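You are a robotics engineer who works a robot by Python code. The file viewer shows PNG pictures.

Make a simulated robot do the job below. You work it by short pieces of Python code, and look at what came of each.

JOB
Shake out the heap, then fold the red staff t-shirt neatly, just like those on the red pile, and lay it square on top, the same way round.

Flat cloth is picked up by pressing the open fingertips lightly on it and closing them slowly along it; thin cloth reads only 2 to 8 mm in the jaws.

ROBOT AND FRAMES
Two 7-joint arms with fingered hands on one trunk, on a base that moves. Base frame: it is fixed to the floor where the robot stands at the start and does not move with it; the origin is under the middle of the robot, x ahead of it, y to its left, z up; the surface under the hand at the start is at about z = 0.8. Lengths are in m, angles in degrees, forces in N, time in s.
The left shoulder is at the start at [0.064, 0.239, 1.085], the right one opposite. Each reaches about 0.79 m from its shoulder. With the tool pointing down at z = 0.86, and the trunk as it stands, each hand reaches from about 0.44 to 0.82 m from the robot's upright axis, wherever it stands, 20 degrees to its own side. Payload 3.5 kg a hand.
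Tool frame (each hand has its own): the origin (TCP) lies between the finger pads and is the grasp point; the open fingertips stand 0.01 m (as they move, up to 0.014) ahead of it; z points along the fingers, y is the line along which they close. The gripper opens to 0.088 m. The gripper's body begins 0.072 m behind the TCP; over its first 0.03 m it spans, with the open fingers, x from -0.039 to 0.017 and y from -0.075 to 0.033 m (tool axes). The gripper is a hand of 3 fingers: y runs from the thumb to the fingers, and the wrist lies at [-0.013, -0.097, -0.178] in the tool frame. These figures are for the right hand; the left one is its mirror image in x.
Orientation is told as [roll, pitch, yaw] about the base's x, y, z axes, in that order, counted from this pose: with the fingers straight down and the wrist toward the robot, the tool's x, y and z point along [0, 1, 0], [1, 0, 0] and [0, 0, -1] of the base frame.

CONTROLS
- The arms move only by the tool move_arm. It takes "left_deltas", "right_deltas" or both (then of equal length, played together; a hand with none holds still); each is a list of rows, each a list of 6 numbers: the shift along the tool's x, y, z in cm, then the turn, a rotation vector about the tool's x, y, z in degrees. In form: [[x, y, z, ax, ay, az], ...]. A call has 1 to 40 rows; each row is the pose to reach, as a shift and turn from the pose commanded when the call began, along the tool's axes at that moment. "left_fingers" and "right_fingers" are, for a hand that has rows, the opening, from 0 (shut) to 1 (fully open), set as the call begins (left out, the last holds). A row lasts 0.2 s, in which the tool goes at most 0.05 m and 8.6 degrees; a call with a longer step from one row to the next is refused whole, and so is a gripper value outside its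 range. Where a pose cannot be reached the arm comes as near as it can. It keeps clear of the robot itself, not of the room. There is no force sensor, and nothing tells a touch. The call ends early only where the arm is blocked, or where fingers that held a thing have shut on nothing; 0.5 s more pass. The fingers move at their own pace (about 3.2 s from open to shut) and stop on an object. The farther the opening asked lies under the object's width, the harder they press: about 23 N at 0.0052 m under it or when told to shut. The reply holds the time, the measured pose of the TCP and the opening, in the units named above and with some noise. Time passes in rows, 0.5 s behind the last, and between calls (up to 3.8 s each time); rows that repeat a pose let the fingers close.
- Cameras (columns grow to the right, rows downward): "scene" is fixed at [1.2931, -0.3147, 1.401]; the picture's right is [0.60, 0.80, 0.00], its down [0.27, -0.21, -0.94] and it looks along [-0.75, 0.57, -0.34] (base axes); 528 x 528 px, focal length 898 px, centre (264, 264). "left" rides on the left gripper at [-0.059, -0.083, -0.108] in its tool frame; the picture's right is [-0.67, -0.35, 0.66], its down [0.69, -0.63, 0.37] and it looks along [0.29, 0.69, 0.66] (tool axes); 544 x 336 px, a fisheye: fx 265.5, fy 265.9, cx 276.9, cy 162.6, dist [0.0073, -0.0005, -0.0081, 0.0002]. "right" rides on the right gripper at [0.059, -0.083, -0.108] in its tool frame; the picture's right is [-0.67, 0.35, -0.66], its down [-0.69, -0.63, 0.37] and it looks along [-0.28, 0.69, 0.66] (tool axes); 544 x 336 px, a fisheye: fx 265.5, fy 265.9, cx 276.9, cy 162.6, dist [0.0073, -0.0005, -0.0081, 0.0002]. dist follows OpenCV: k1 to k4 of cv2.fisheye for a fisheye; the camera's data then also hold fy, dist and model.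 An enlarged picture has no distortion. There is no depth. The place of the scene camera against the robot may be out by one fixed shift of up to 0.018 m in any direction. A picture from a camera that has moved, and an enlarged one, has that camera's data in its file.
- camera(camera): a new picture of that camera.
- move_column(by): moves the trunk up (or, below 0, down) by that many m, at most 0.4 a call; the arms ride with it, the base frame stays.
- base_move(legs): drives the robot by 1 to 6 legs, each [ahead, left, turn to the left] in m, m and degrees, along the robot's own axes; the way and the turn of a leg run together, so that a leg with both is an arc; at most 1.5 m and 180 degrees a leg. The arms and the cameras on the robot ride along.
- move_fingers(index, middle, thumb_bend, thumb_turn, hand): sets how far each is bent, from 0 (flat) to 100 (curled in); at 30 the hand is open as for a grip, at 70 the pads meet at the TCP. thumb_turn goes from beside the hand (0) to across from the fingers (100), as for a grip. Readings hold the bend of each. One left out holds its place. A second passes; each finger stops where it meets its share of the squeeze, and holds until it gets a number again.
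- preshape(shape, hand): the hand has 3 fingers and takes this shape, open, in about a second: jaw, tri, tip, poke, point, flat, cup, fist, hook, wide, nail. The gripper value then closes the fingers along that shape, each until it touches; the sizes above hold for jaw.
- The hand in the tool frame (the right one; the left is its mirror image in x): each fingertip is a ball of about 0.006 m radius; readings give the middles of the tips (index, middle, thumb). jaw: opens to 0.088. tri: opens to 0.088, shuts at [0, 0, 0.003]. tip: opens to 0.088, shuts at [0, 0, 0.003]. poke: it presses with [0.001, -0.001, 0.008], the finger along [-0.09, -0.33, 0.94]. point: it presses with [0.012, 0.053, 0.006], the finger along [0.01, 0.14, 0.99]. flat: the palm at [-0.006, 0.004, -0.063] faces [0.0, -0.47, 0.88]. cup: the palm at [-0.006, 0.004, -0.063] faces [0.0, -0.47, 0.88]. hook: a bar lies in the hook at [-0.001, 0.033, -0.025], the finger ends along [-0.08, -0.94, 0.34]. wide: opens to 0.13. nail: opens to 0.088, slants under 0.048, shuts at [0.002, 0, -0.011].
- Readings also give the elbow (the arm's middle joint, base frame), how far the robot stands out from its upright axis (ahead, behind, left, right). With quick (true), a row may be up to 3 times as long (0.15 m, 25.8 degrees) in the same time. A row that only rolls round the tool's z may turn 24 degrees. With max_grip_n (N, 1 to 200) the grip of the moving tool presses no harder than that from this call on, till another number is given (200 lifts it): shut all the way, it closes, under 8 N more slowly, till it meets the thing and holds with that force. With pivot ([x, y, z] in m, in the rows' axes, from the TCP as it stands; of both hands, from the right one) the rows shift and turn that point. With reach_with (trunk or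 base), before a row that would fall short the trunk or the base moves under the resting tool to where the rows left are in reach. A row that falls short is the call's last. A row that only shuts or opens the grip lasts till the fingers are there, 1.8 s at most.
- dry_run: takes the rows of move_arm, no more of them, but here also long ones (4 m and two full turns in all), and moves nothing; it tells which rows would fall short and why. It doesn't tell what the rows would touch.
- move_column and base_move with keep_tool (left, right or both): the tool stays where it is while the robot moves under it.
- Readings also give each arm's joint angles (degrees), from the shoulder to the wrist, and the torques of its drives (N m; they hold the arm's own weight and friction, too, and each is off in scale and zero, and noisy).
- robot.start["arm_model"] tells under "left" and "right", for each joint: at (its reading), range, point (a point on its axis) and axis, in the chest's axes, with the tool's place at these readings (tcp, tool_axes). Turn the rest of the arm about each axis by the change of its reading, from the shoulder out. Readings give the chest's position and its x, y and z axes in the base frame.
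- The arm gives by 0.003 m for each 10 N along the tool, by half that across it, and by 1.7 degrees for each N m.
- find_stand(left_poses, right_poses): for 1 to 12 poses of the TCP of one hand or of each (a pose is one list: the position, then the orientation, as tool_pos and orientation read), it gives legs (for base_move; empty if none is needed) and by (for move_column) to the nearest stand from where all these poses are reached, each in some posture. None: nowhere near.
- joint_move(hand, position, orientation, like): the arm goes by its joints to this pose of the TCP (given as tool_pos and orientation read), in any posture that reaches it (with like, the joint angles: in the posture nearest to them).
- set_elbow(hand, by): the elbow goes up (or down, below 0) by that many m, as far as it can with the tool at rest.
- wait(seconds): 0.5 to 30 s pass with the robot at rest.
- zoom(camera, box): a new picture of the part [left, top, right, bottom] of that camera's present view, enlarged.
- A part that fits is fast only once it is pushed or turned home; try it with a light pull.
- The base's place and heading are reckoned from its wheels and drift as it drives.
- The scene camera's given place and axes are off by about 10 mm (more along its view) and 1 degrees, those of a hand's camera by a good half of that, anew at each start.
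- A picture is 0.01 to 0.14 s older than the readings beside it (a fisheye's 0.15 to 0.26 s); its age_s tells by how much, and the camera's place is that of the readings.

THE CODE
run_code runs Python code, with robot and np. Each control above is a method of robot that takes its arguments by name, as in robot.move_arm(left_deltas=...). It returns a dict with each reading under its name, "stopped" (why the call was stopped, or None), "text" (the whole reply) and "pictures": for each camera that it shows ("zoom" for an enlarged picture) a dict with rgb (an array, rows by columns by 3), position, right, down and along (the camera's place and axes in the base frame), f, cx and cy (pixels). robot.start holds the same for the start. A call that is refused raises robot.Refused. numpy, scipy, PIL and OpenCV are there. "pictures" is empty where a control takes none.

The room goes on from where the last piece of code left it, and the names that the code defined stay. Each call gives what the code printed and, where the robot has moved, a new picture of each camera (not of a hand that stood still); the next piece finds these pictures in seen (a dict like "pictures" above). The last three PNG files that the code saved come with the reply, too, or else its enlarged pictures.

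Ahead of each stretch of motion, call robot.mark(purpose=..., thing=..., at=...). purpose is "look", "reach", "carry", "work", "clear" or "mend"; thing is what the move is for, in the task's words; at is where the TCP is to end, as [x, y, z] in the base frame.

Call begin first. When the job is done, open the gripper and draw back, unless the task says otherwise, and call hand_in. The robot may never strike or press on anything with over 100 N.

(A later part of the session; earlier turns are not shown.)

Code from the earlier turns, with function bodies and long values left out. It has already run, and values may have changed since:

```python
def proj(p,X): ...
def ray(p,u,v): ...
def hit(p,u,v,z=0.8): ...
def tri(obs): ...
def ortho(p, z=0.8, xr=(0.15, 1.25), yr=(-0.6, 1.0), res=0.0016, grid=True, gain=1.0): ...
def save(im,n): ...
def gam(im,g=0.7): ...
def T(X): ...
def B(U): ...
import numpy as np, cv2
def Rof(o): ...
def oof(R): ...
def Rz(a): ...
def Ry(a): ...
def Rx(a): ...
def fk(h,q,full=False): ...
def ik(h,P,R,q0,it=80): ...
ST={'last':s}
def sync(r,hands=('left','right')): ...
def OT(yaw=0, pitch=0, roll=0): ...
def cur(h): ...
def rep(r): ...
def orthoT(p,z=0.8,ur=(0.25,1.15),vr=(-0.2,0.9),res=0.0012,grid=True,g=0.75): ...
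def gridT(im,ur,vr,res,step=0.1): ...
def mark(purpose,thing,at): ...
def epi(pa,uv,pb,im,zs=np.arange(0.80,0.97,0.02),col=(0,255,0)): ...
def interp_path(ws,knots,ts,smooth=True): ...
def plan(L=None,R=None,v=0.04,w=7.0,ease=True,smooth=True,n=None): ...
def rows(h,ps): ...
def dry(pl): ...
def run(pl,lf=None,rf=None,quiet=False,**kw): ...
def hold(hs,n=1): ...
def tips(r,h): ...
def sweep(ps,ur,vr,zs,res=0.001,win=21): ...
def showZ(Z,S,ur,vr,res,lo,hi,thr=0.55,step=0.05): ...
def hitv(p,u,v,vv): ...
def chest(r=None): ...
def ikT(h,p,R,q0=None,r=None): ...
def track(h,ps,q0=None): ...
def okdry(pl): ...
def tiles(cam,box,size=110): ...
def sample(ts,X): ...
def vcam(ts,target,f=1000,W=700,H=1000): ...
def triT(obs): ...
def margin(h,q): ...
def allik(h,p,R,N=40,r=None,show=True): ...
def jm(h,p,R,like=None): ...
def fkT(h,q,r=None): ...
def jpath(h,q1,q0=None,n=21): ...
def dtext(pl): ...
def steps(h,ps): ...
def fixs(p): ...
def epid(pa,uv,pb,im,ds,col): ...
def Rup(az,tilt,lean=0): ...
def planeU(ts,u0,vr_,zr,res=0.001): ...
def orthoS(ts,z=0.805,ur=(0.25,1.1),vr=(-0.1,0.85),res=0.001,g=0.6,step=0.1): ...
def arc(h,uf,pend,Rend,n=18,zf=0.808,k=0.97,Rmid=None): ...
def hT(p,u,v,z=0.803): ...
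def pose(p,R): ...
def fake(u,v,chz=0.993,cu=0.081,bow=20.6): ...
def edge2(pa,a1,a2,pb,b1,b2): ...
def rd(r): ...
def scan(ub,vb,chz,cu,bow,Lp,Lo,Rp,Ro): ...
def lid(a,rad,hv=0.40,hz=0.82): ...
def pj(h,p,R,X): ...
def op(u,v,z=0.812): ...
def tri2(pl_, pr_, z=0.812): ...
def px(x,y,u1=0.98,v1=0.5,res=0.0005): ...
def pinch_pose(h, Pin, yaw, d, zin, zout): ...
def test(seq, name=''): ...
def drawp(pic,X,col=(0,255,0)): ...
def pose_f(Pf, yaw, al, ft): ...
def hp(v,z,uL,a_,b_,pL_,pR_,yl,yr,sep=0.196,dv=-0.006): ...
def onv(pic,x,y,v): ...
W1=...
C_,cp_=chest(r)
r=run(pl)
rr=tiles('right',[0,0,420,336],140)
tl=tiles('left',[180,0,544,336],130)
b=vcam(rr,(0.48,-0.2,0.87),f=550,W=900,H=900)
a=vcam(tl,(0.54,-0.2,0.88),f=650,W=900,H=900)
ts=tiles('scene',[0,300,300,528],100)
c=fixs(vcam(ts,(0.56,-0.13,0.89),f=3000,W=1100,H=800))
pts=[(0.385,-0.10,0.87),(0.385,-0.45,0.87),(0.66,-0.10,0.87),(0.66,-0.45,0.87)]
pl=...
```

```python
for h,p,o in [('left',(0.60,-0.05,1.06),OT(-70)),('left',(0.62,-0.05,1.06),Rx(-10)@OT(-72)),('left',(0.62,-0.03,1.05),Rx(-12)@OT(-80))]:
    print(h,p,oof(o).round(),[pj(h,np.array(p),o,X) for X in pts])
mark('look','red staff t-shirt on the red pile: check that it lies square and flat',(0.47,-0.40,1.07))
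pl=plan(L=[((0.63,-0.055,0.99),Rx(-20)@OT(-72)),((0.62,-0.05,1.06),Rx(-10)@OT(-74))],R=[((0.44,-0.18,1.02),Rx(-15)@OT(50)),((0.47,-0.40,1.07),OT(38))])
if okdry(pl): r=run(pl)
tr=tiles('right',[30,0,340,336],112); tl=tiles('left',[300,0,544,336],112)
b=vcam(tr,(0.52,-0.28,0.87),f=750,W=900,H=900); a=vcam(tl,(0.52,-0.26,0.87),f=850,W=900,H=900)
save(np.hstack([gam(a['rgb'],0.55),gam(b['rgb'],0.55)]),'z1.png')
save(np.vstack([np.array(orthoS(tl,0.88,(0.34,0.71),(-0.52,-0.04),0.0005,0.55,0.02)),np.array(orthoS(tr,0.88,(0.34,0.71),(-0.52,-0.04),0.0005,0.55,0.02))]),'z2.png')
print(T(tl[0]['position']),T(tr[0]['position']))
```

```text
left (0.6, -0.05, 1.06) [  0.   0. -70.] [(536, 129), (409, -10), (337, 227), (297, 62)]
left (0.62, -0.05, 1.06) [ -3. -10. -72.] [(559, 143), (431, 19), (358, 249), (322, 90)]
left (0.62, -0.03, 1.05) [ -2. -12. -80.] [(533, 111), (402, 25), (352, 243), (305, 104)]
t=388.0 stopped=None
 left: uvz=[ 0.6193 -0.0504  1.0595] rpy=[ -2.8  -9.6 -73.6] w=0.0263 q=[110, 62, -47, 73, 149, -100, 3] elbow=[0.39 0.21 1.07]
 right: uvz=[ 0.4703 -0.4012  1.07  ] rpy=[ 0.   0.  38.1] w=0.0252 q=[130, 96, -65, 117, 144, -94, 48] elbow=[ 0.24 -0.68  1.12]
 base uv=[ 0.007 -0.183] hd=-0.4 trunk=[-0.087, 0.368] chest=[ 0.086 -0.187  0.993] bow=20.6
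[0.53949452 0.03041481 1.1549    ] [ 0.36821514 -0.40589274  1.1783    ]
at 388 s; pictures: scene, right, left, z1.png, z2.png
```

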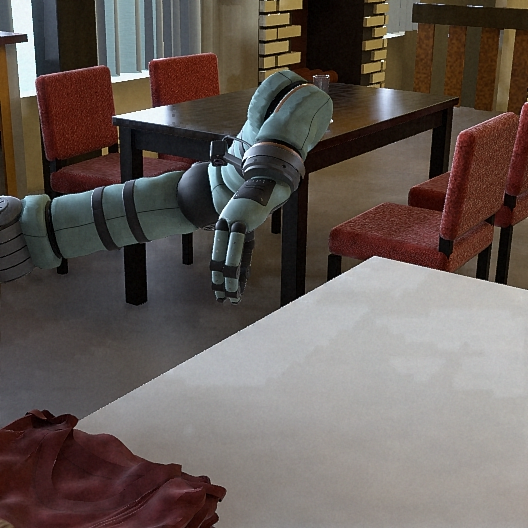

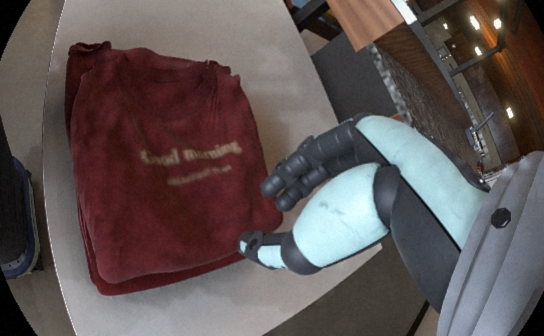

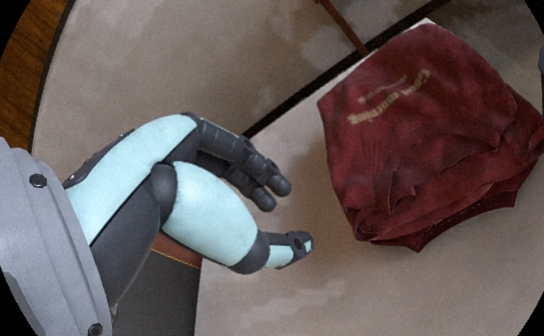

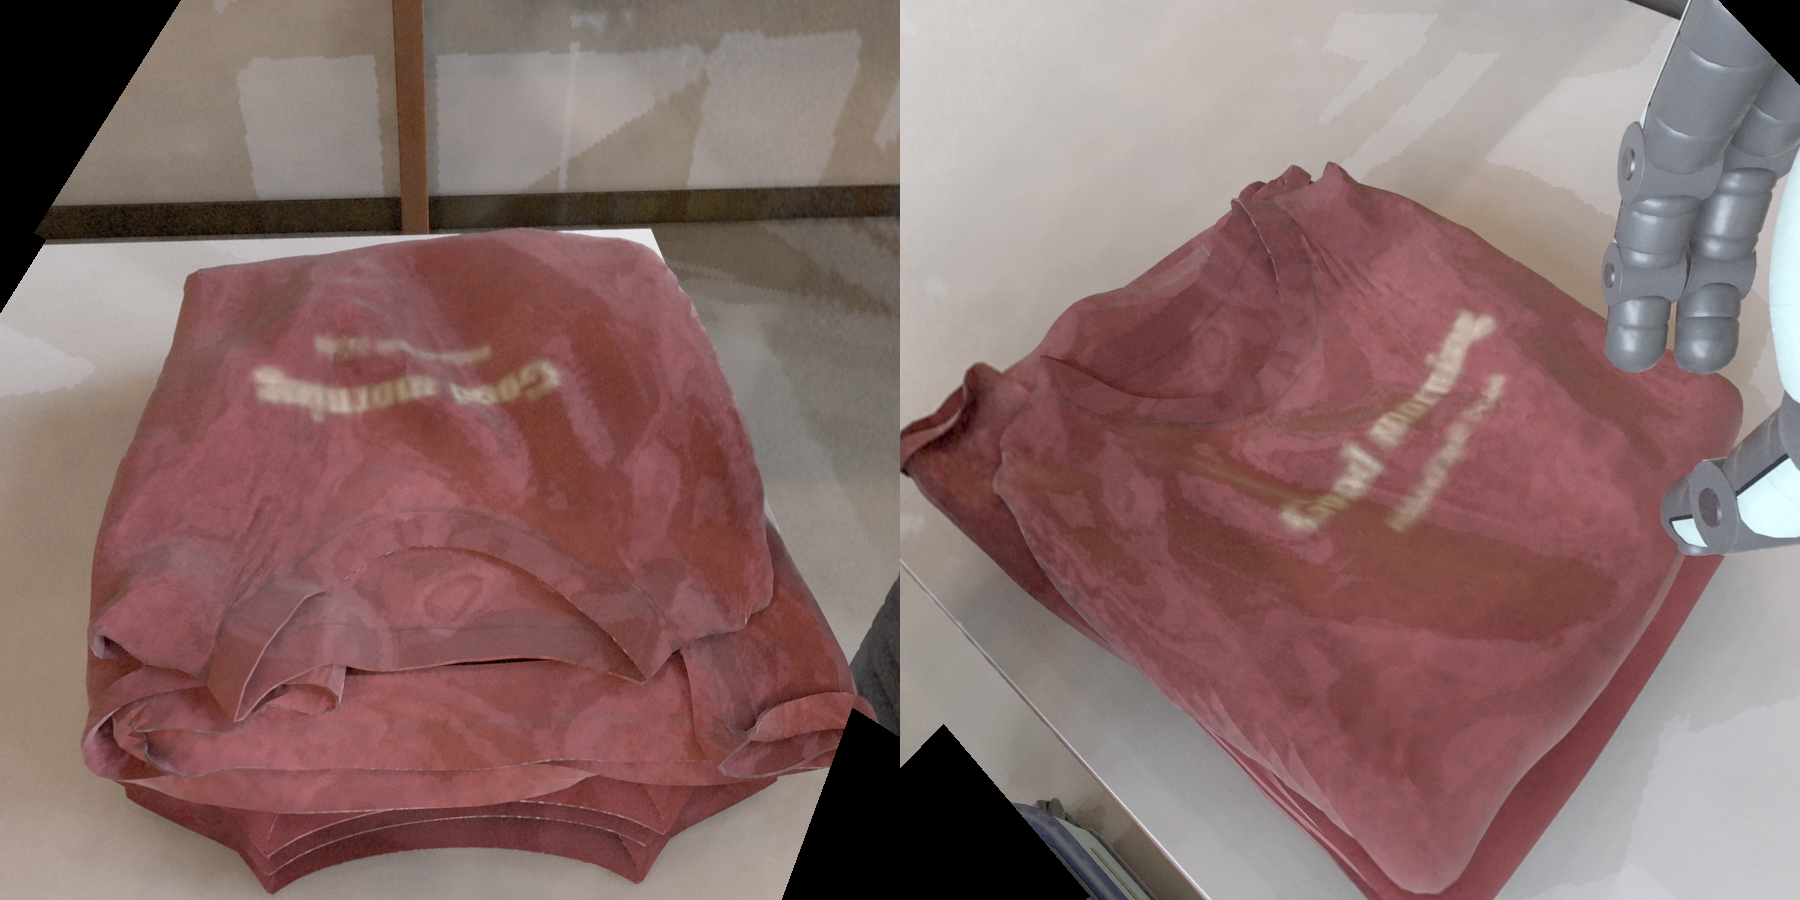

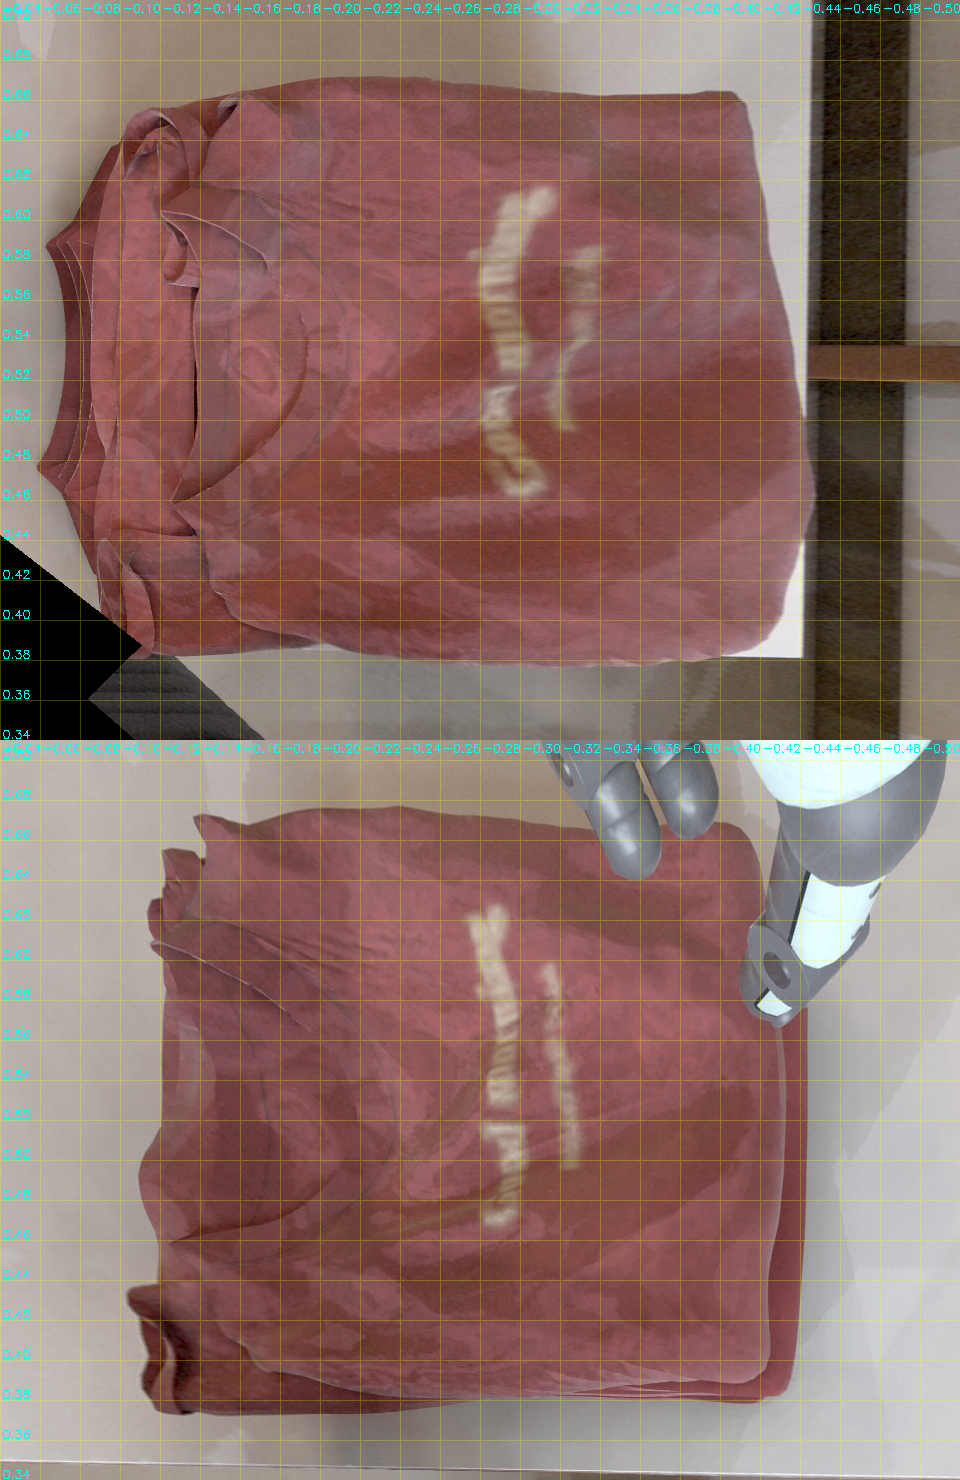

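```python
for n_,p,q in [('far corner',(103,640),(432,165)),('near corner',(752,612),(100,470)),('far neck',(238,720),(333,200)),('near neck',(642,680),(142,357)),('near seam',(682,650),(120,368)),('hem near flap tip',(722,765),(75,368)),('front neck low',(430,547),(372,340)),('G',(548,378),(395,520)),('g',(262,385),(575,322)),('hem far corner',(95,725),(395,170))]:
    print(n_,triT([(a,*p),(b,*q)]))
a2=vcam(tl,(0.63,-0.14,0.88),f=2000,W=800,H=700); a3=vcam(tl,(0.43,-0.14,0.875),f=2000,W=800,H=700)
b2=vcam(tr,(0.63,-0.14,0.88),f=2600,W=800,H=700); b3=vcam(tr,(0.43,-0.14,0.875),f=2200,W=800,H=700)
save(np.vstack([np.hstack([gam(a2['rgb'],0.55),gam(a3['rgb'],0.55)]),np.hstack([gam(b2['rgb'],0.55),gam(b3['rgb'],0.55)])]),'z1.png')
```

```text
far corner (array([ 0.6558, -0.1509,  0.8909]), array([0.0026, 0.0026]))
near corner (array([ 0.4047, -0.1588,  0.8704]), array([0.0008, 0.0008]))
far neck (array([ 0.6038, -0.1192,  0.8829]), array([0.001, 0.001]))
near neck (array([ 0.4585, -0.1263,  0.8796]), array([0.0007, 0.0007]))
near seam (array([ 0.4443, -0.1322,  0.8888]), array([0.0004, 0.0004]))
hem near flap tip (array([ 0.4349, -0.097 ,  0.8703]), array([0.0014, 0.0014]))
front neck low (array([ 0.5387, -0.2032,  0.8725]), array([0.0068, 0.0068]))
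G (array([ 0.4691, -0.2912,  0.8859]), array([0.0002, 0.0002]))
g (array([ 0.6089, -0.2885,  0.8919]), array([0.0004, 0.0004]))
hem far corner (array([ 0.6544, -0.1235,  0.8771]), array([0.0003, 0.0003]))
at 388 s; pictures: z1.png
```

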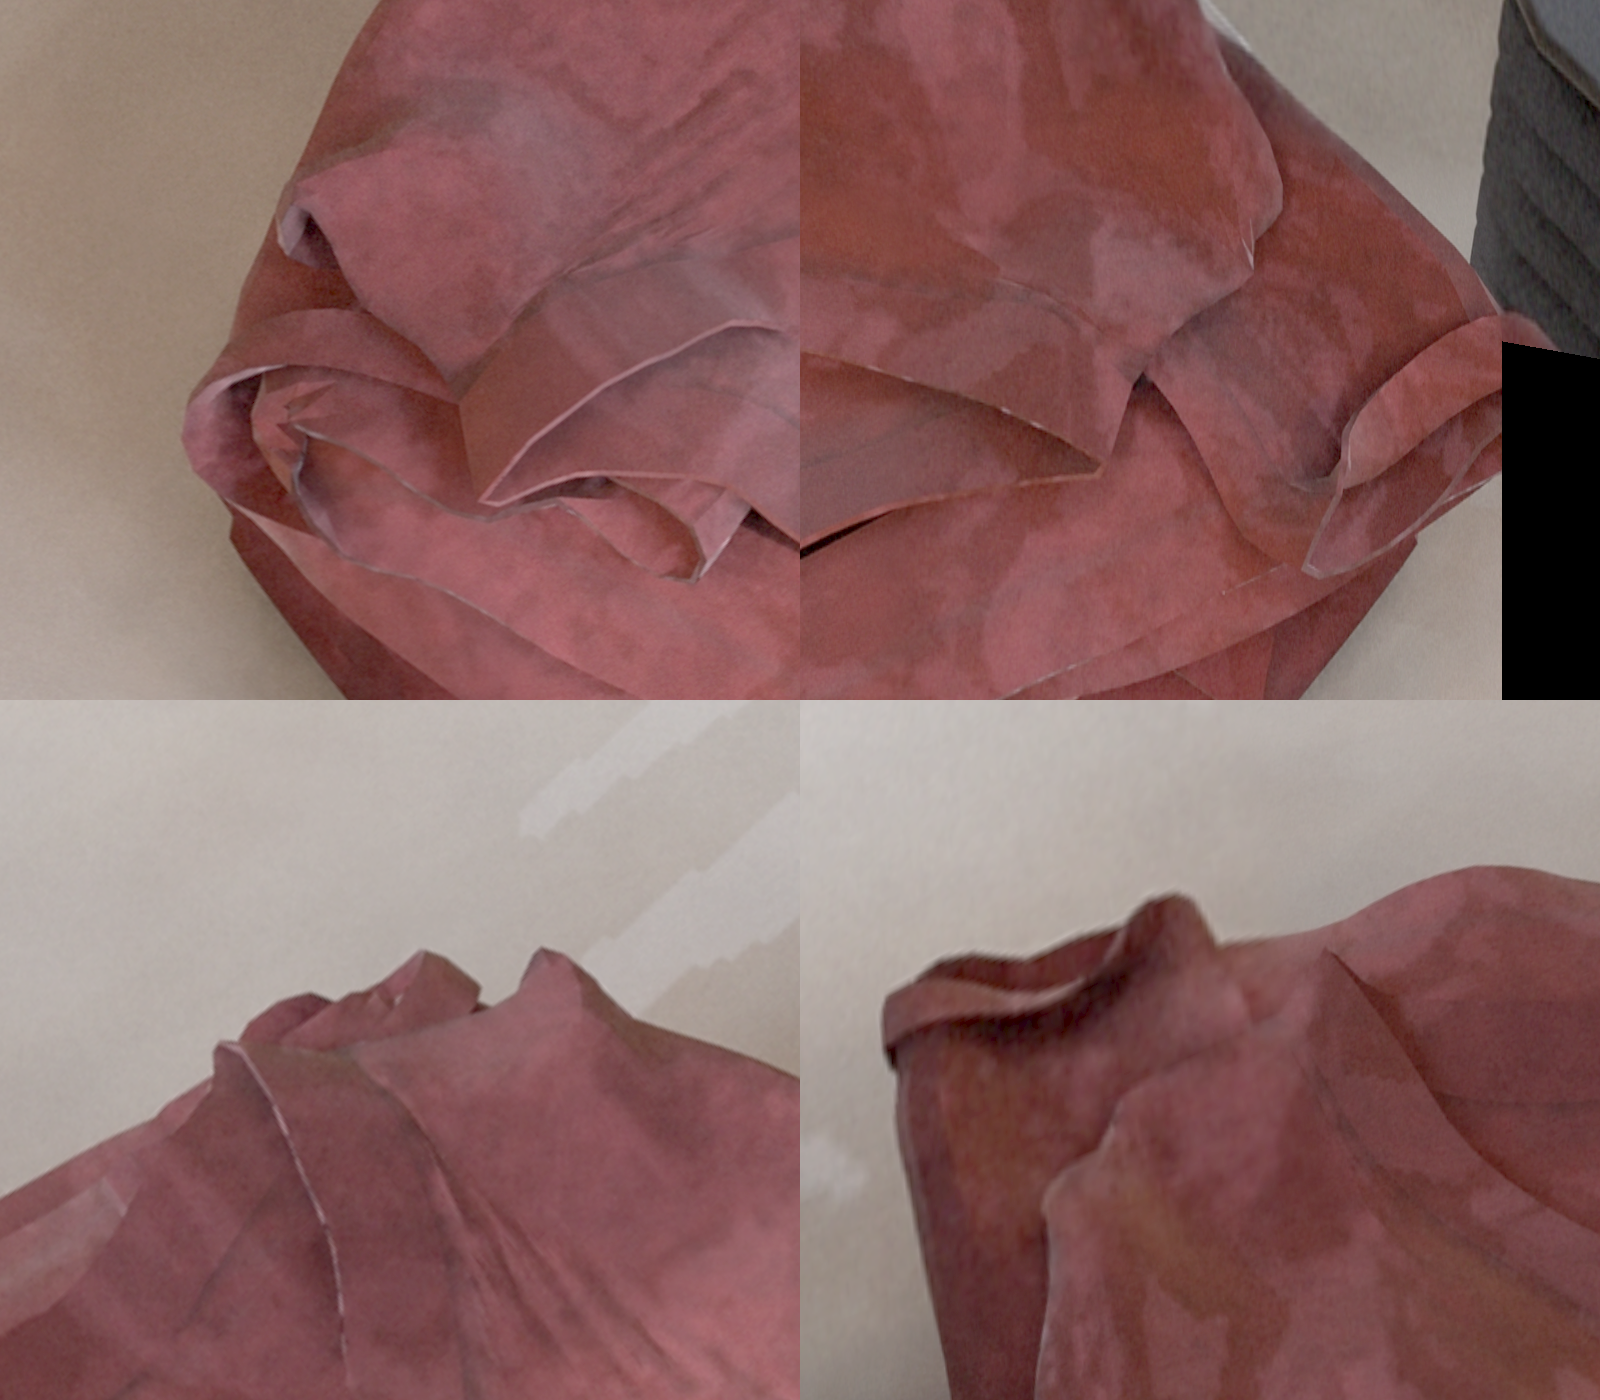

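```python
pA=np.array([0.636,-0.156,0.882]); RA=OT(-82); pB=np.array([0.428,-0.160,0.8755]); RB=OT(78)
def elb(h,ps):
    C_,cp_=chest(ST['last']); return min(T((C_@fk(h,q,True)[3].T).T+cp_)[3][2] for q,e in track(h,ps))
pl=plan(L=[((0.632,-0.13,0.97),OT(-80)),(pA+[0,0,0.03],RA),(pA,RA),(pA+[0,0.045,0.02],RA)],R=[((0.44,-0.22,0.99),OT(66)),(pB+[0,0,0.03],RB),(pB,RB),(pB+[0,0.045,0.02],RB)])
print(okdry(pl),elb('left',pl['left']),elb('right',pl['right']),[np.round(track(h,pl[h])[-1][0]).astype(int).tolist() for h in pl])
mark('reach','red staff t-shirt: both shoulders, to draw them over the hem',(0.532,-0.158,0.879))
pl=plan(L=[((0.632,-0.13,0.97),OT(-80)),(pA+[0,0,0.03],RA)],R=[((0.44,-0.22,0.99),OT(66)),(pB+[0,0,0.032],RB)])
if okdry(pl): r=run(pl,lf=0.40,rf=0.40)
rd(r)
tl=tiles('left',[230,60,544,336],110); tr=tiles('right',[130,90,400,336],125)
a=vcam(tl,(0.62,-0.15,0.885),f=750,W=800,H=800); b=vcam(tr,(0.43,-0.15,0.88),f=750,W=800,H=800)
for pic,h,z in ((a,'left',0.885),(b,'right',0.878)):
    pic['img']=np.ascontiguousarray(np.array(gam(pic['rgb'],0.55)))
    for X in T(tips(r,h)): drawp(pic,[X[0],X[1],z])
save(np.hstack([a['img'],b['img']]),'z1.png')
```

```text
True 0.988538127885909 1.0471122501646666 [[99, 51, -52, 76, 133, -91, -8], [116, 46, -71, 118, 107, -66, 42]]
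t=390.4 stopped=None
 left: uvz=[ 0.6351 -0.156   0.911 ] rpy=[ -0.1   0.1 -82.1] w=0.035 q=[104, 46, -55, 74, 131, -90, -4] elbow=[0.44 0.14 1.01]
 right: uvz=[ 0.4281 -0.161   0.9074] rpy=[-0.1 -0.1 78.1] w=0.0336 q=[115, 56, -68, 124, 113, -67, 38] elbow=[ 0.41 -0.55  1.07]
 base uv=[ 0.007 -0.183] hd=-0.4 trunk=[-0.087, 0.368] chest=[ 0.087 -0.187  0.992] bow=20.7
left cmd [ 0.636 -0.156  0.912] meas [ 0.6351 -0.156   0.911 ] tips [[0.6331, -0.179, 0.9083], [0.6484, -0.1772, 0.9079], [0.6315, -0.1327, 0.9091]] w 0.035 tq [12.14, 3.86, 8.5, 0.38, 0.22, 0.35, 0.12]
right cmd [ 0.428  -0.16    0.9075] meas [ 0.4281 -0.161   0.9074] tips [[0.4272, -0.1384, 0.9046], [0.4417, -0.1392, 0.9043], [0.4232, -0.185, 0.9044]] w 0.0336 tq [11.89, 3.89, 6.27, -2.27, 0.06, 0.16, -0.05]
at 390 s; pictures: scene, right, left, z1.png
```

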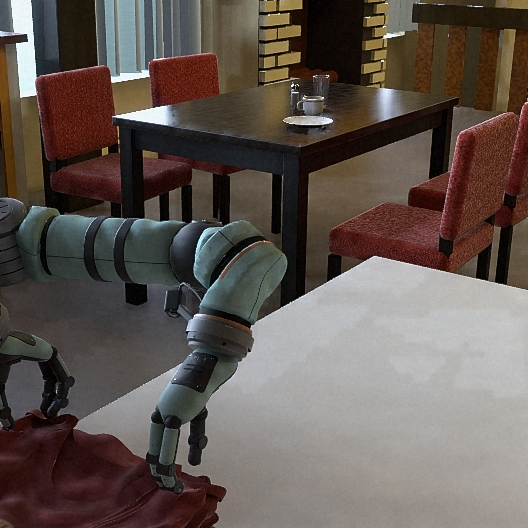

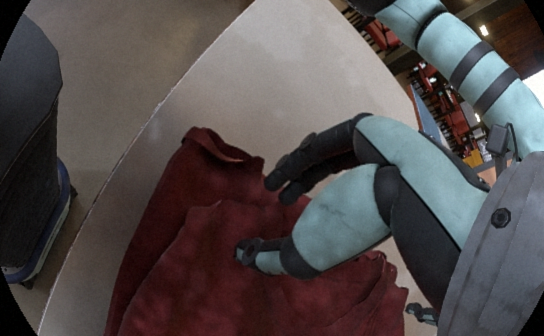

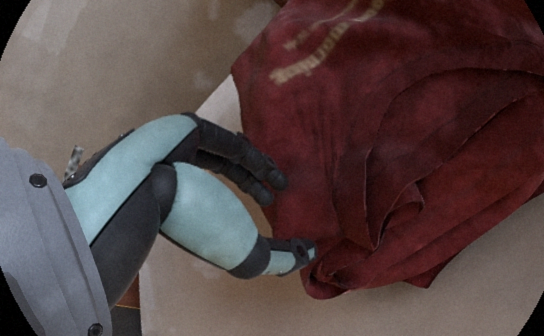

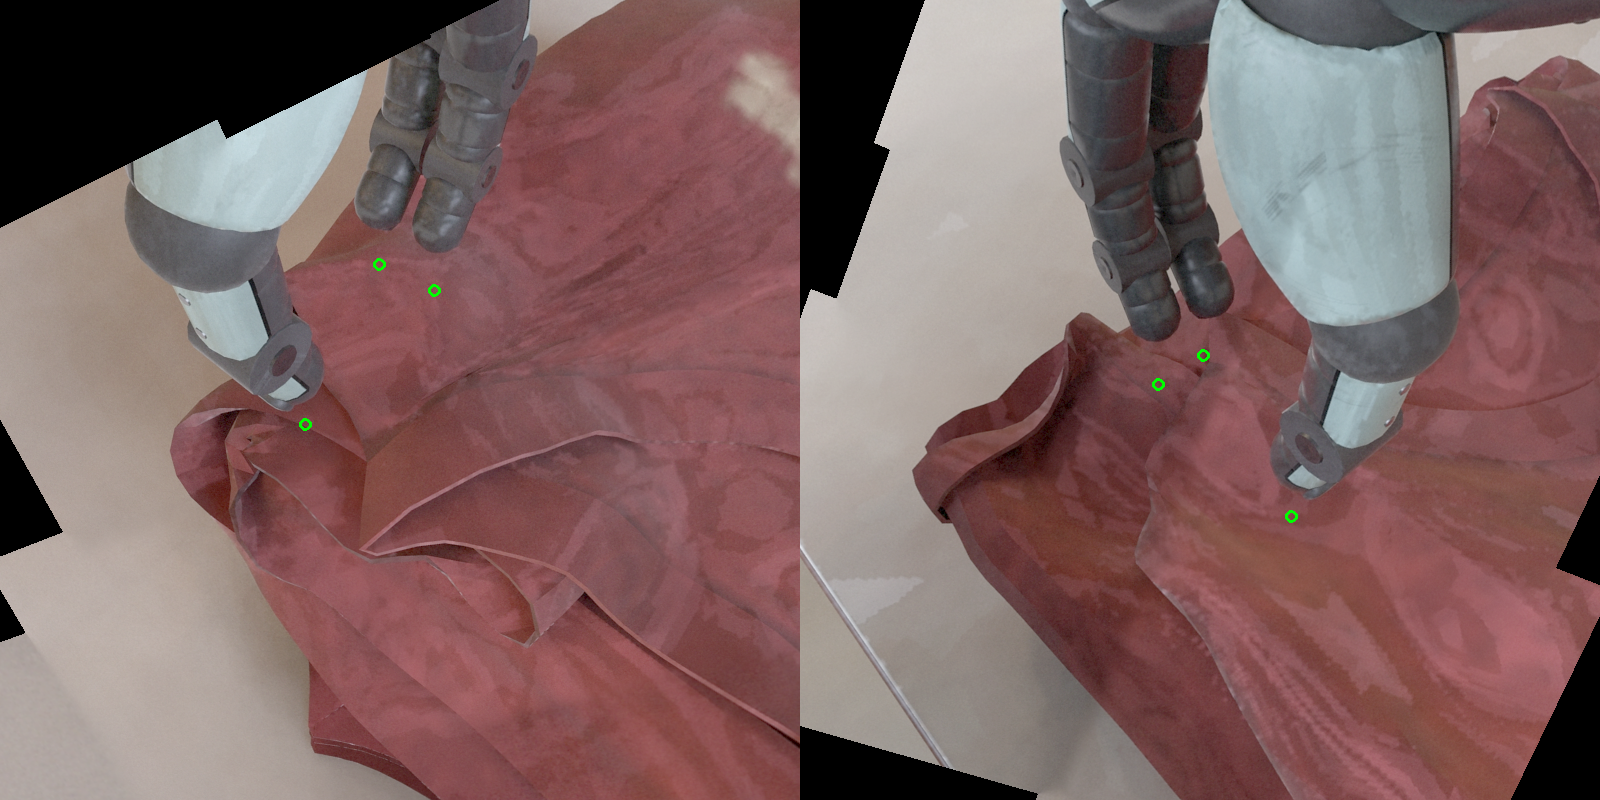

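```python
pA=np.array([0.636,-0.157,0.8795]); pB=np.array([0.428,-0.160,0.873])
r=run(plan(L=[(pA,RA)],R=[(pB,RB)],v=0.012),quiet=True); rd(r)
r=run(plan(L=[(pA+[-0.001,0.010,0],RA)],R=[(pB+[0.002,0.010,0],RB)],n=7,ease=False),lf=0.0,rf=0.0,quiet=True); rd(r)
mark('work','red staff t-shirt: draw the shoulders over the hem',(0.53,-0.125,0.895))
r=run(plan(L=[((0.635,-0.143,0.905),RA)],R=[((0.429,-0.145,0.899),RB)],n=3),quiet=True); rd(r)
tl=tiles('left',[230,0,544,336],110); tr=tiles('right',[130,90,400,336],125)
a=vcam(tl,(0.59,-0.15,0.885),f=600,W=900,H=800); b=vcam(tr,(0.43,-0.15,0.88),f=700,W=800,H=800)
save(np.hstack([gam(a['rgb'],0.55),gam(b['rgb'],0.55)]),'z1.png')
ts=tiles('scene',[0,340,300,528],100)
c=fixs(vcam(ts,(0.56,-0.13,0.89),f=3000,W=1100,H=700)); save(gam(c['rgb'],0.55),'z2.png')
```

```text
left cmd [ 0.636  -0.157   0.8795] meas [ 0.6352 -0.157   0.8787] tips [[0.6332, -0.18, 0.876], [0.6485, -0.1781, 0.8757], [0.6315, -0.1337, 0.8768]] w 0.035 tq [12.62, 3.85, 8.34, 0.48, 0.28, 0.28, 0.14]
right cmd [ 0.428 -0.16   0.873] meas [ 0.4281 -0.1606  0.8729] tips [[0.4272, -0.138, 0.8701], [0.4417, -0.1389, 0.8698], [0.4232, -0.1847, 0.8699]] w 0.0339 tq [12.26, 3.31, 5.77, -1.86, 0.08, 0.06, -0.01]
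left cmd [ 0.635  -0.147   0.8795] meas [ 0.6347 -0.1468  0.879 ] tips [[0.6302, -0.1505, 0.8751], [0.6451, -0.1485, 0.8735], [0.6333, -0.138, 0.875]] w 0.0 tq [12.52, 4.81, 8.16, 0.43, 0.23, 0.11, 0.13]
right cmd [ 0.43  -0.15   0.873] meas [ 0.4303 -0.1506  0.8732] tips [[0.4258, -0.1468, 0.8706], [0.4389, -0.1526, 0.8707], [0.4308, -0.1544, 0.8701]] w 0.0 tq [11.98, 3.22, 5.92, -1.55, -0.02, 0.12, 0.02]
left cmd [ 0.635 -0.143  0.905] meas [ 0.6343 -0.143   0.9039] tips [[0.6292, -0.1464, 0.8995], [0.6426, -0.1371, 0.903], [0.6347, -0.1398, 0.9015]] w 0.0 tq [12.48, 4.0, 8.48, 0.35, 0.23, 0.27, 0.14]
right cmd [ 0.429 -0.145  0.899] meas [ 0.4293 -0.1457  0.899 ] tips [[0.424, -0.1405, 0.8948], [0.4386, -0.148, 0.8966], [0.4308, -0.1458, 0.8979]] w 0.0 tq [12.96, 3.26, 6.03, -2.35, 0.03, 0.07, 0.02]
at 395 s; pictures: scene, right, left, z1.png, z2.png
```

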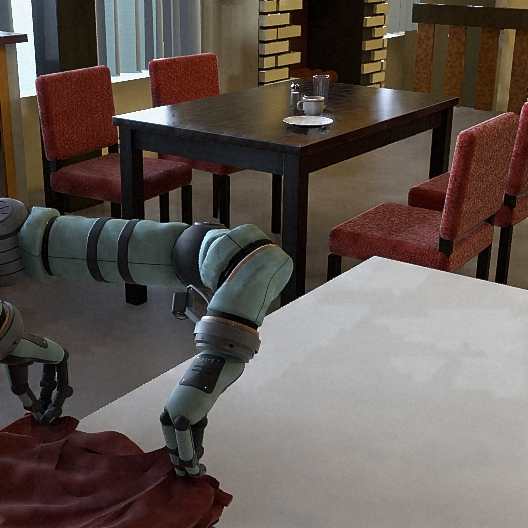

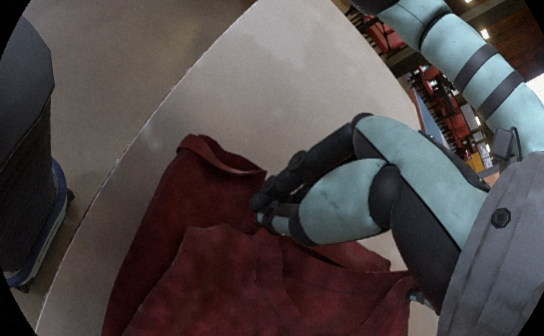

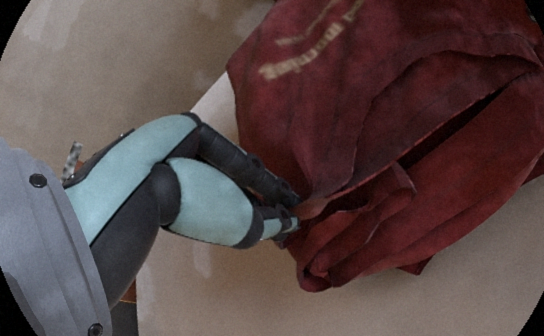

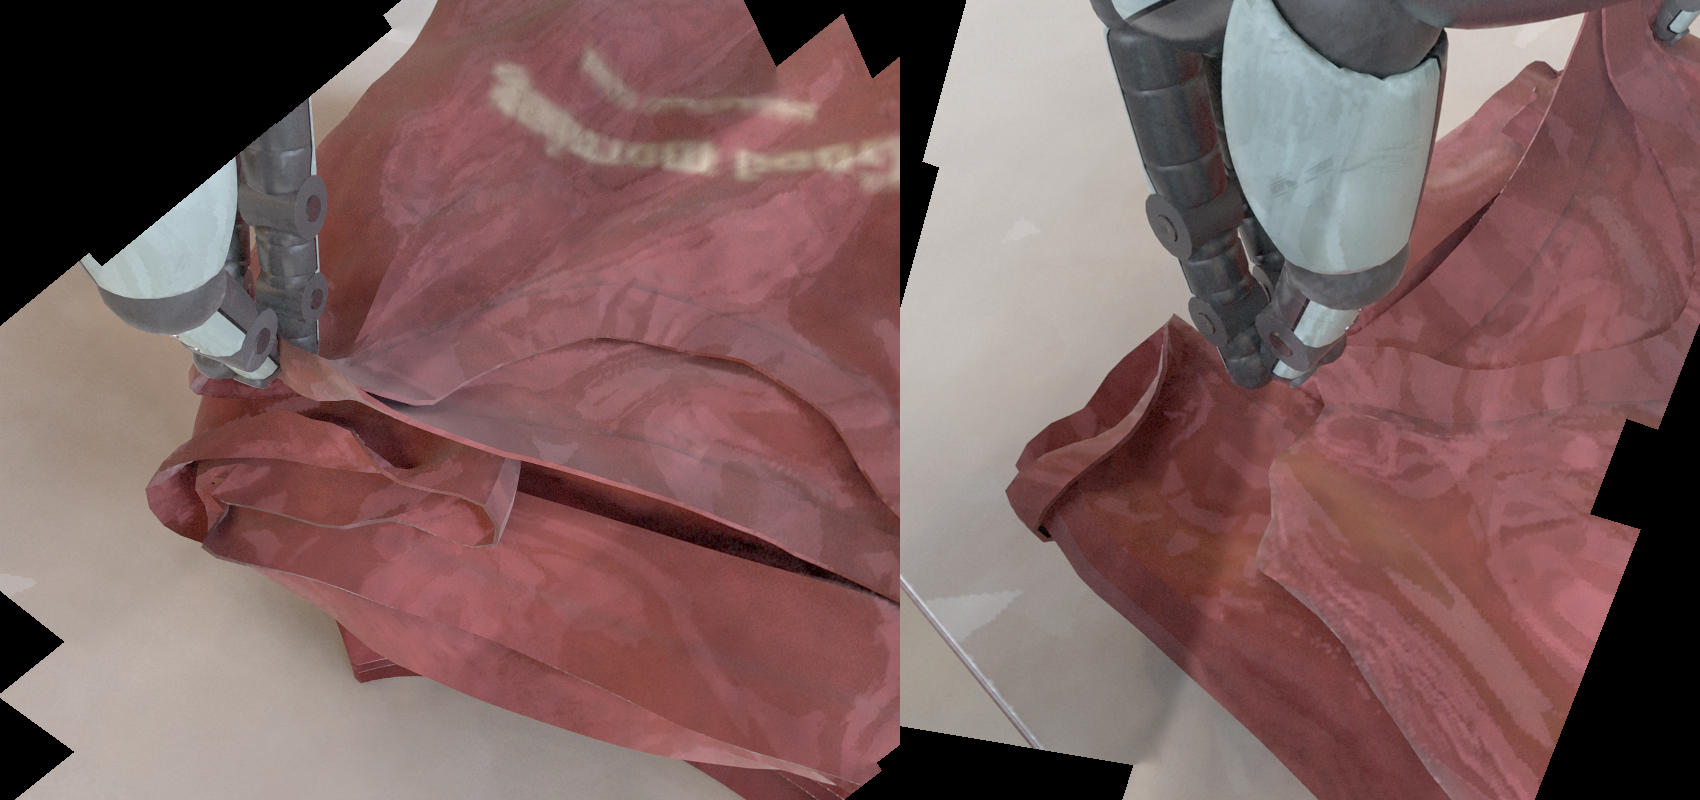

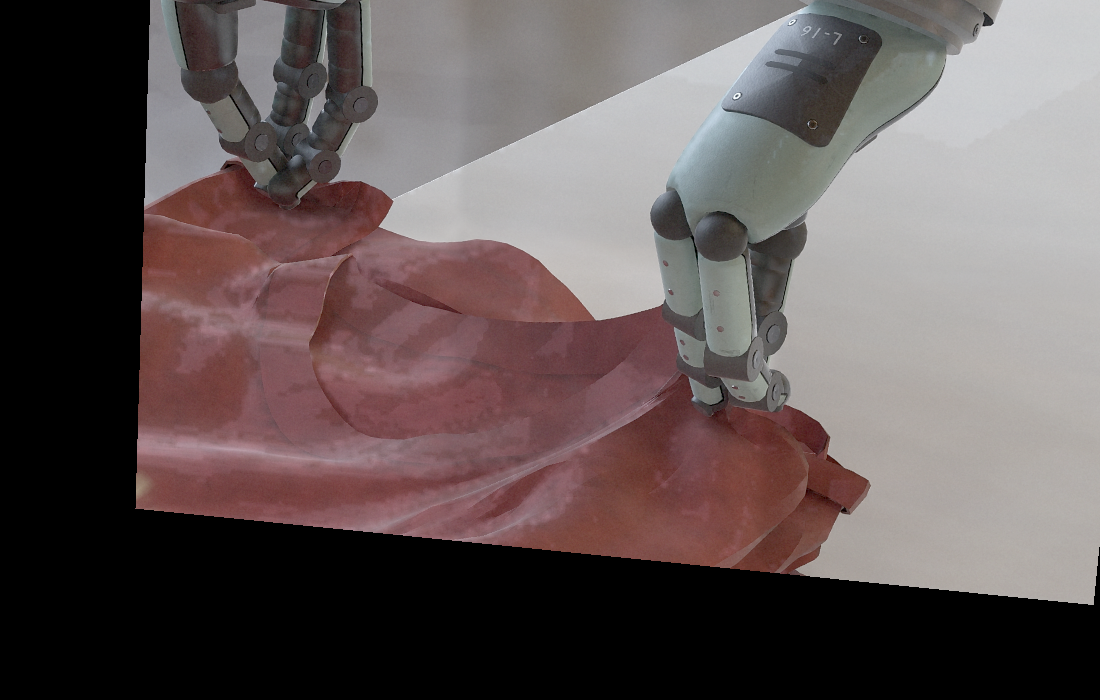

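```python
mark('mend','red staff t-shirt: near shoulder, pinch again a little lower',(0.428,-0.158,0.868))
r=run(plan(R=[((0.427,-0.158,0.903),RB)],n=8),rf=0.5,quiet=True); rd(r)
tr=tiles('right',[130,90,400,336],125); tl=tiles('left',[400,0,544,200],100)
b=vcam(tr,(0.43,-0.15,0.88),f=900,W=800,H=800); a=vcam(tl,(0.44,-0.15,0.875),f=1300,W=800,H=800)
for pic in (a,b):
    pic['img']=np.ascontiguousarray(np.array(gam(pic['rgb'],0.55)))
    for X in T(tips(r,'right')): drawp(pic,[X[0],X[1],0.872])
save(np.hstack([a['img'],b['img']]),'z1.png')
```

```text
left cmd [ 0.635 -0.143  0.905] meas [ 0.6341 -0.1425  0.9043] tips [[0.6291, -0.146, 0.8999], [0.6424, -0.1366, 0.9034], [0.6345, -0.1393, 0.9019]] w 0.0 tq [12.42, 4.23, 8.52, 0.22, 0.25, 0.26, 0.1]
right cmd [ 0.427 -0.158  0.903] meas [ 0.4279 -0.1585  0.9028] tips [[0.4293, -0.1303, 0.8995], [0.4442, -0.1339, 0.8985], [0.4226, -0.1874, 0.9011]] w 0.0437 tq [12.82, 3.85, 6.17, -2.32, 0.12, 0.06, -0.04]
at 398 s; pictures: scene, right, z1.png
```

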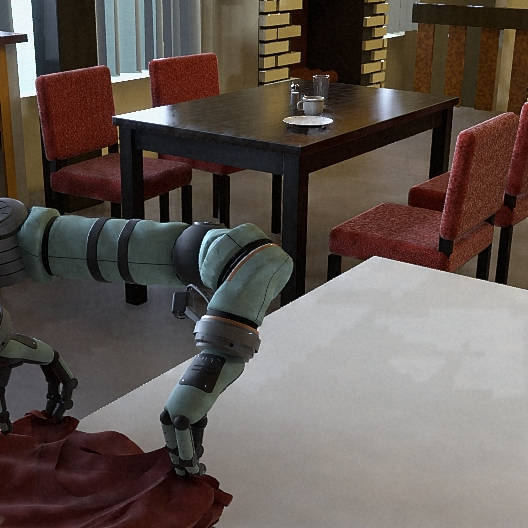

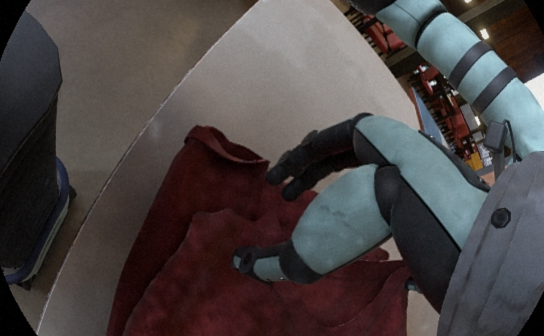

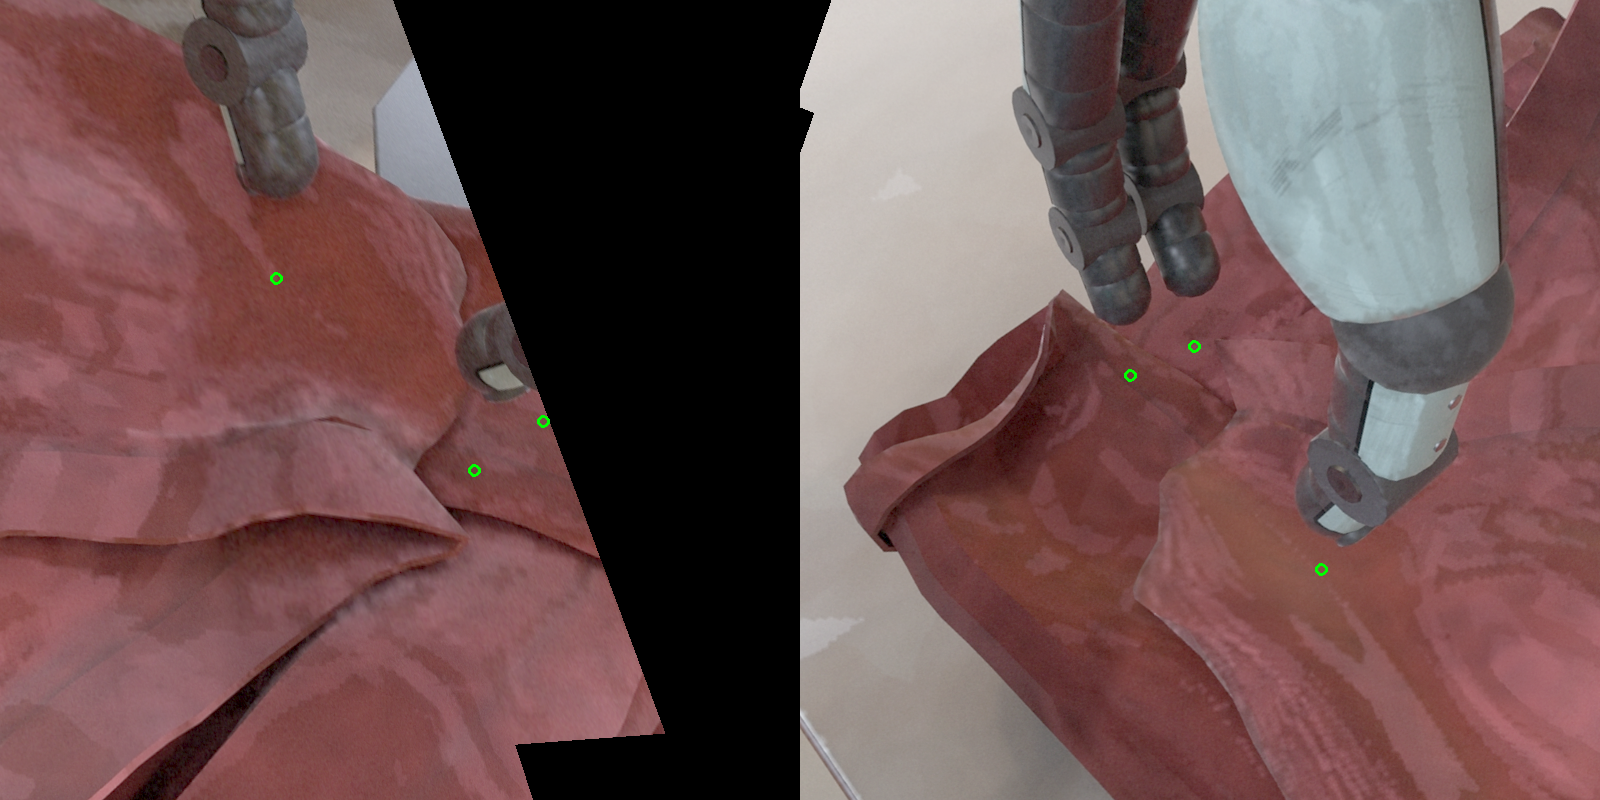

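```python
print('seam',triT([(a,415,468),(b,437,412)]))
print('neck',triT([(a,465,538),(b,418,340)]))
print('edge bump',triT([(a,462,395),(b,365,470)]))
print('corner',triT([(a,465,275),(b,335,592)]))
```

```text
seam (array([ 0.4424, -0.147 ,  0.8634]), array([0.0012, 0.0012]))
neck (array([ 0.4528, -0.1314,  0.8662]), array([0.001, 0.001]))
edge bump (array([ 0.4222, -0.1485,  0.8632]), array([0.0005, 0.0005]))
corner (array([ 0.3979, -0.1643,  0.8663]), array([0.0011, 0.0011]))
at 398 s; pictures: none, as the robot has not moved
```

```python
pB=np.array([0.424,-0.162,0.8655])
r=run(plan(R=[(pB,RB)],v=0.012),quiet=True); rd(r)
r=run(plan(R=[(pB+[-0.002,-0.012,-0.0005],RB)],n=9,ease=False),rf=0.0,quiet=True); rd(r)
r=run(plan(R=[((0.423,-0.165,0.893),RB)],n=3),quiet=True); rd(r)
tr=tiles('right',[130,90,400,336],125); tl=tiles('left',[400,0,544,200],100)
b=vcam(tr,(0.43,-0.16,0.88),f=750,W=800,H=800); a=vcam(tl,(0.45,-0.16,0.875),f=1300,W=800,H=800)
save(np.hstack([gam(a['rgb'],0.55),gam(b['rgb'],0.55)]),'z1.png')
```

```text
left cmd [ 0.635 -0.143  0.905] meas [ 0.6341 -0.1425  0.9043] tips [[0.629, -0.1459, 0.8999], [0.6423, -0.1366, 0.9034], [0.6344, -0.1393, 0.9019]] w 0.0 tq [12.46, 3.9, 8.42, 0.14, 0.25, 0.26, 0.11]
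right cmd [ 0.424  -0.162   0.8655] meas [ 0.4242 -0.1625  0.8665] tips [[0.4256, -0.1342, 0.8632], [0.4406, -0.1378, 0.8622], [0.4183, -0.1906, 0.8632]] w 0.0442 tq [11.47, 3.31, 5.02, -1.54, 0.2, -0.09, -0.03]
left cmd [ 0.635 -0.143  0.905] meas [ 0.634  -0.1424  0.9044] tips [[0.6289, -0.1458, 0.9], [0.6422, -0.1365, 0.9035], [0.6344, -0.1392, 0.902]] w 0.0 tq [12.6, 4.44, 8.47, 0.2, 0.23, 0.25, 0.13]
right cmd [ 0.422 -0.174  0.865] meas [ 0.4227 -0.1738  0.8658] tips [[0.4198, -0.17, 0.8626], [0.4319, -0.1692, 0.862], [0.4219, -0.1841, 0.8624]] w 0.0 tq [11.2, 3.87, 4.88, -1.38, 0.15, -0.16, -0.01]
left cmd [ 0.635 -0.143  0.905] meas [ 0.6341 -0.1425  0.9044] tips [[0.6291, -0.146, 0.9], [0.6424, -0.1366, 0.9035], [0.6345, -0.1393, 0.902]] w 0.0 tq [12.45, 4.11, 8.46, 0.17, 0.25, 0.25, 0.12]
right cmd [ 0.423 -0.165  0.893] meas [ 0.4237 -0.1656  0.8926] tips [[0.4193, -0.1608, 0.8896], [0.4319, -0.1615, 0.887], [0.4218, -0.1753, 0.8896]] w 0.0 tq [11.79, 3.4, 6.07, -1.84, 0.03, 0.22, 0.02]
at 403 s; pictures: scene, right, z1.png
```

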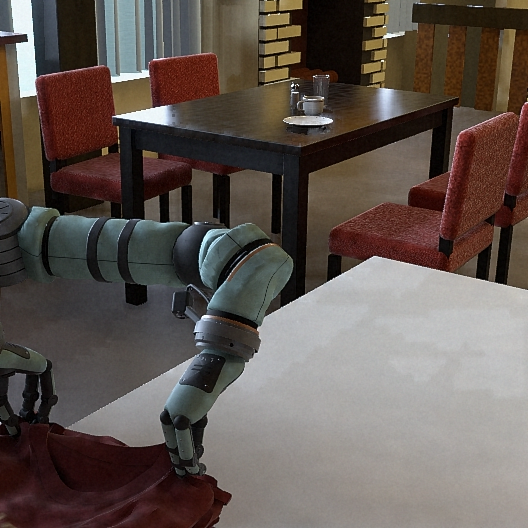

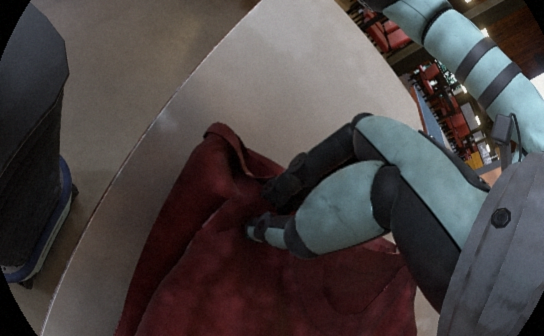

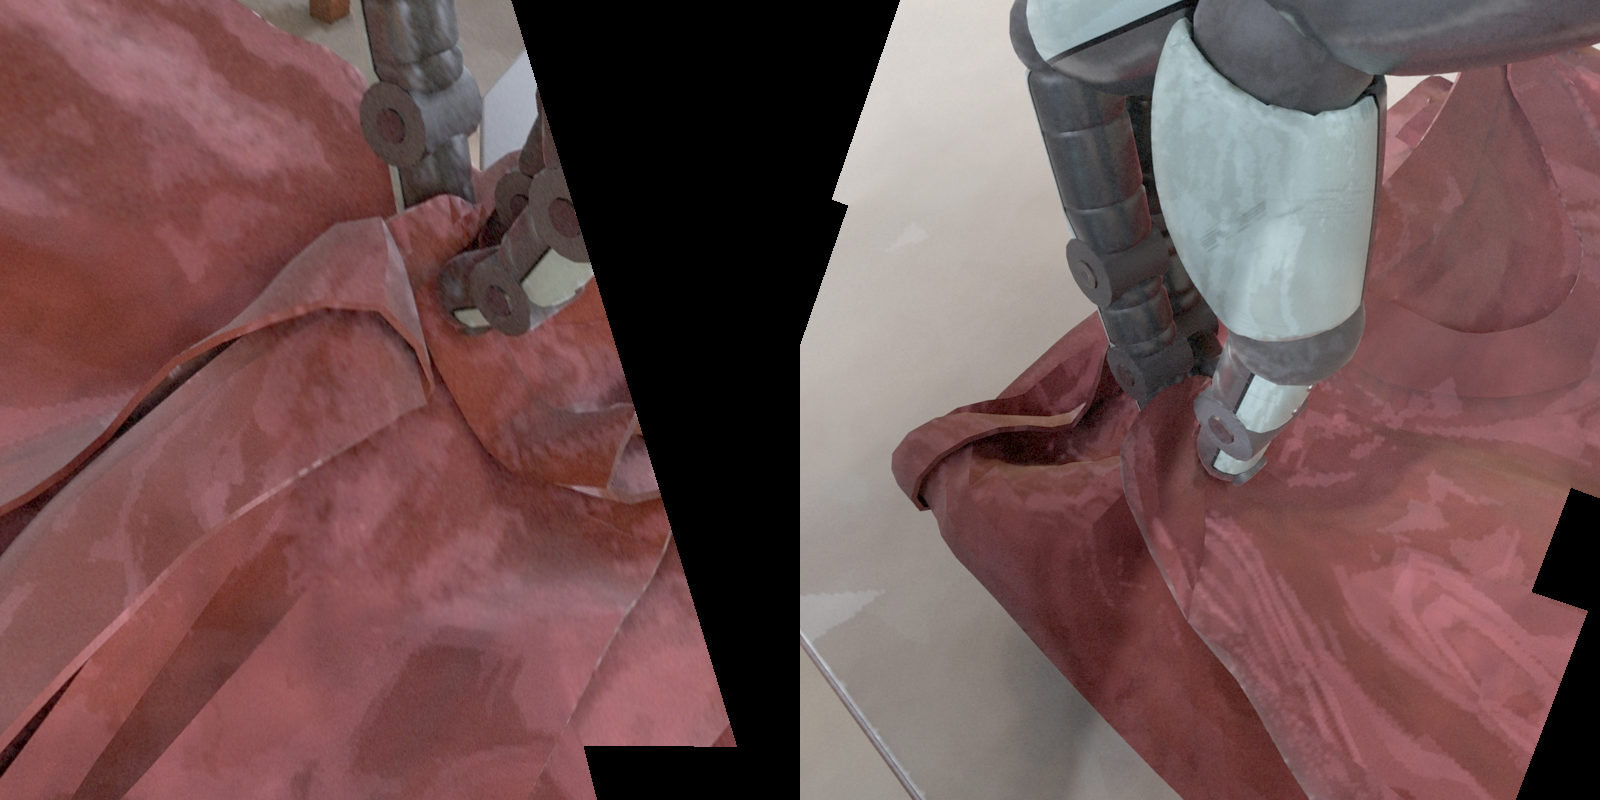

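```python
mark('mend','red staff t-shirt: near end of the collar, without the hem',(0.465,-0.15,0.866))
r=run(plan(R=[((0.422,-0.172,0.8665),RB)],n=3),quiet=True)
r=run(plan(R=[((0.424,-0.161,0.867),RB)],n=8,ease=False),rf=0.48,quiet=True)
r=run(plan(R=[((0.43,-0.16,0.895),RB),((0.462,-0.148,0.90),OT(74))],v=0.015),quiet=True); rd(r)
tr=tiles('right',[130,90,400,336],125); tl=tiles('left',[400,0,544,200],100)
b=vcam(tr,(0.45,-0.145,0.87),f=800,W=800,H=800); a=vcam(tl,(0.46,-0.145,0.87),f=1300,W=800,H=800)
for pic in (a,b):
    pic['img']=np.ascontiguousarray(np.array(gam(pic['rgb'],0.55)))
    for X in T(tips(r,'right')): drawp(pic,[X[0],X[1],0.86])
save(np.hstack([a['img'],b['img']]),'z1.png')
```

```text
left cmd [ 0.635 -0.143  0.905] meas [ 0.634  -0.1426  0.9045] tips [[0.6289, -0.146, 0.9001], [0.6423, -0.1367, 0.9036], [0.6344, -0.1394, 0.9021]] w 0.0 tq [12.2, 4.4, 8.45, 0.23, 0.26, 0.26, 0.11]
right cmd [ 0.462 -0.148  0.9  ] meas [ 0.4623 -0.1489  0.9002] tips [[0.4645, -0.1213, 0.8976], [0.4782, -0.1256, 0.8971], [0.455, -0.1754, 0.8975]] w 0.042 tq [12.58, 3.21, 5.97, -2.3, 0.02, 0.2, 0.01]
at 408 s; pictures: scene, right, z1.png
```

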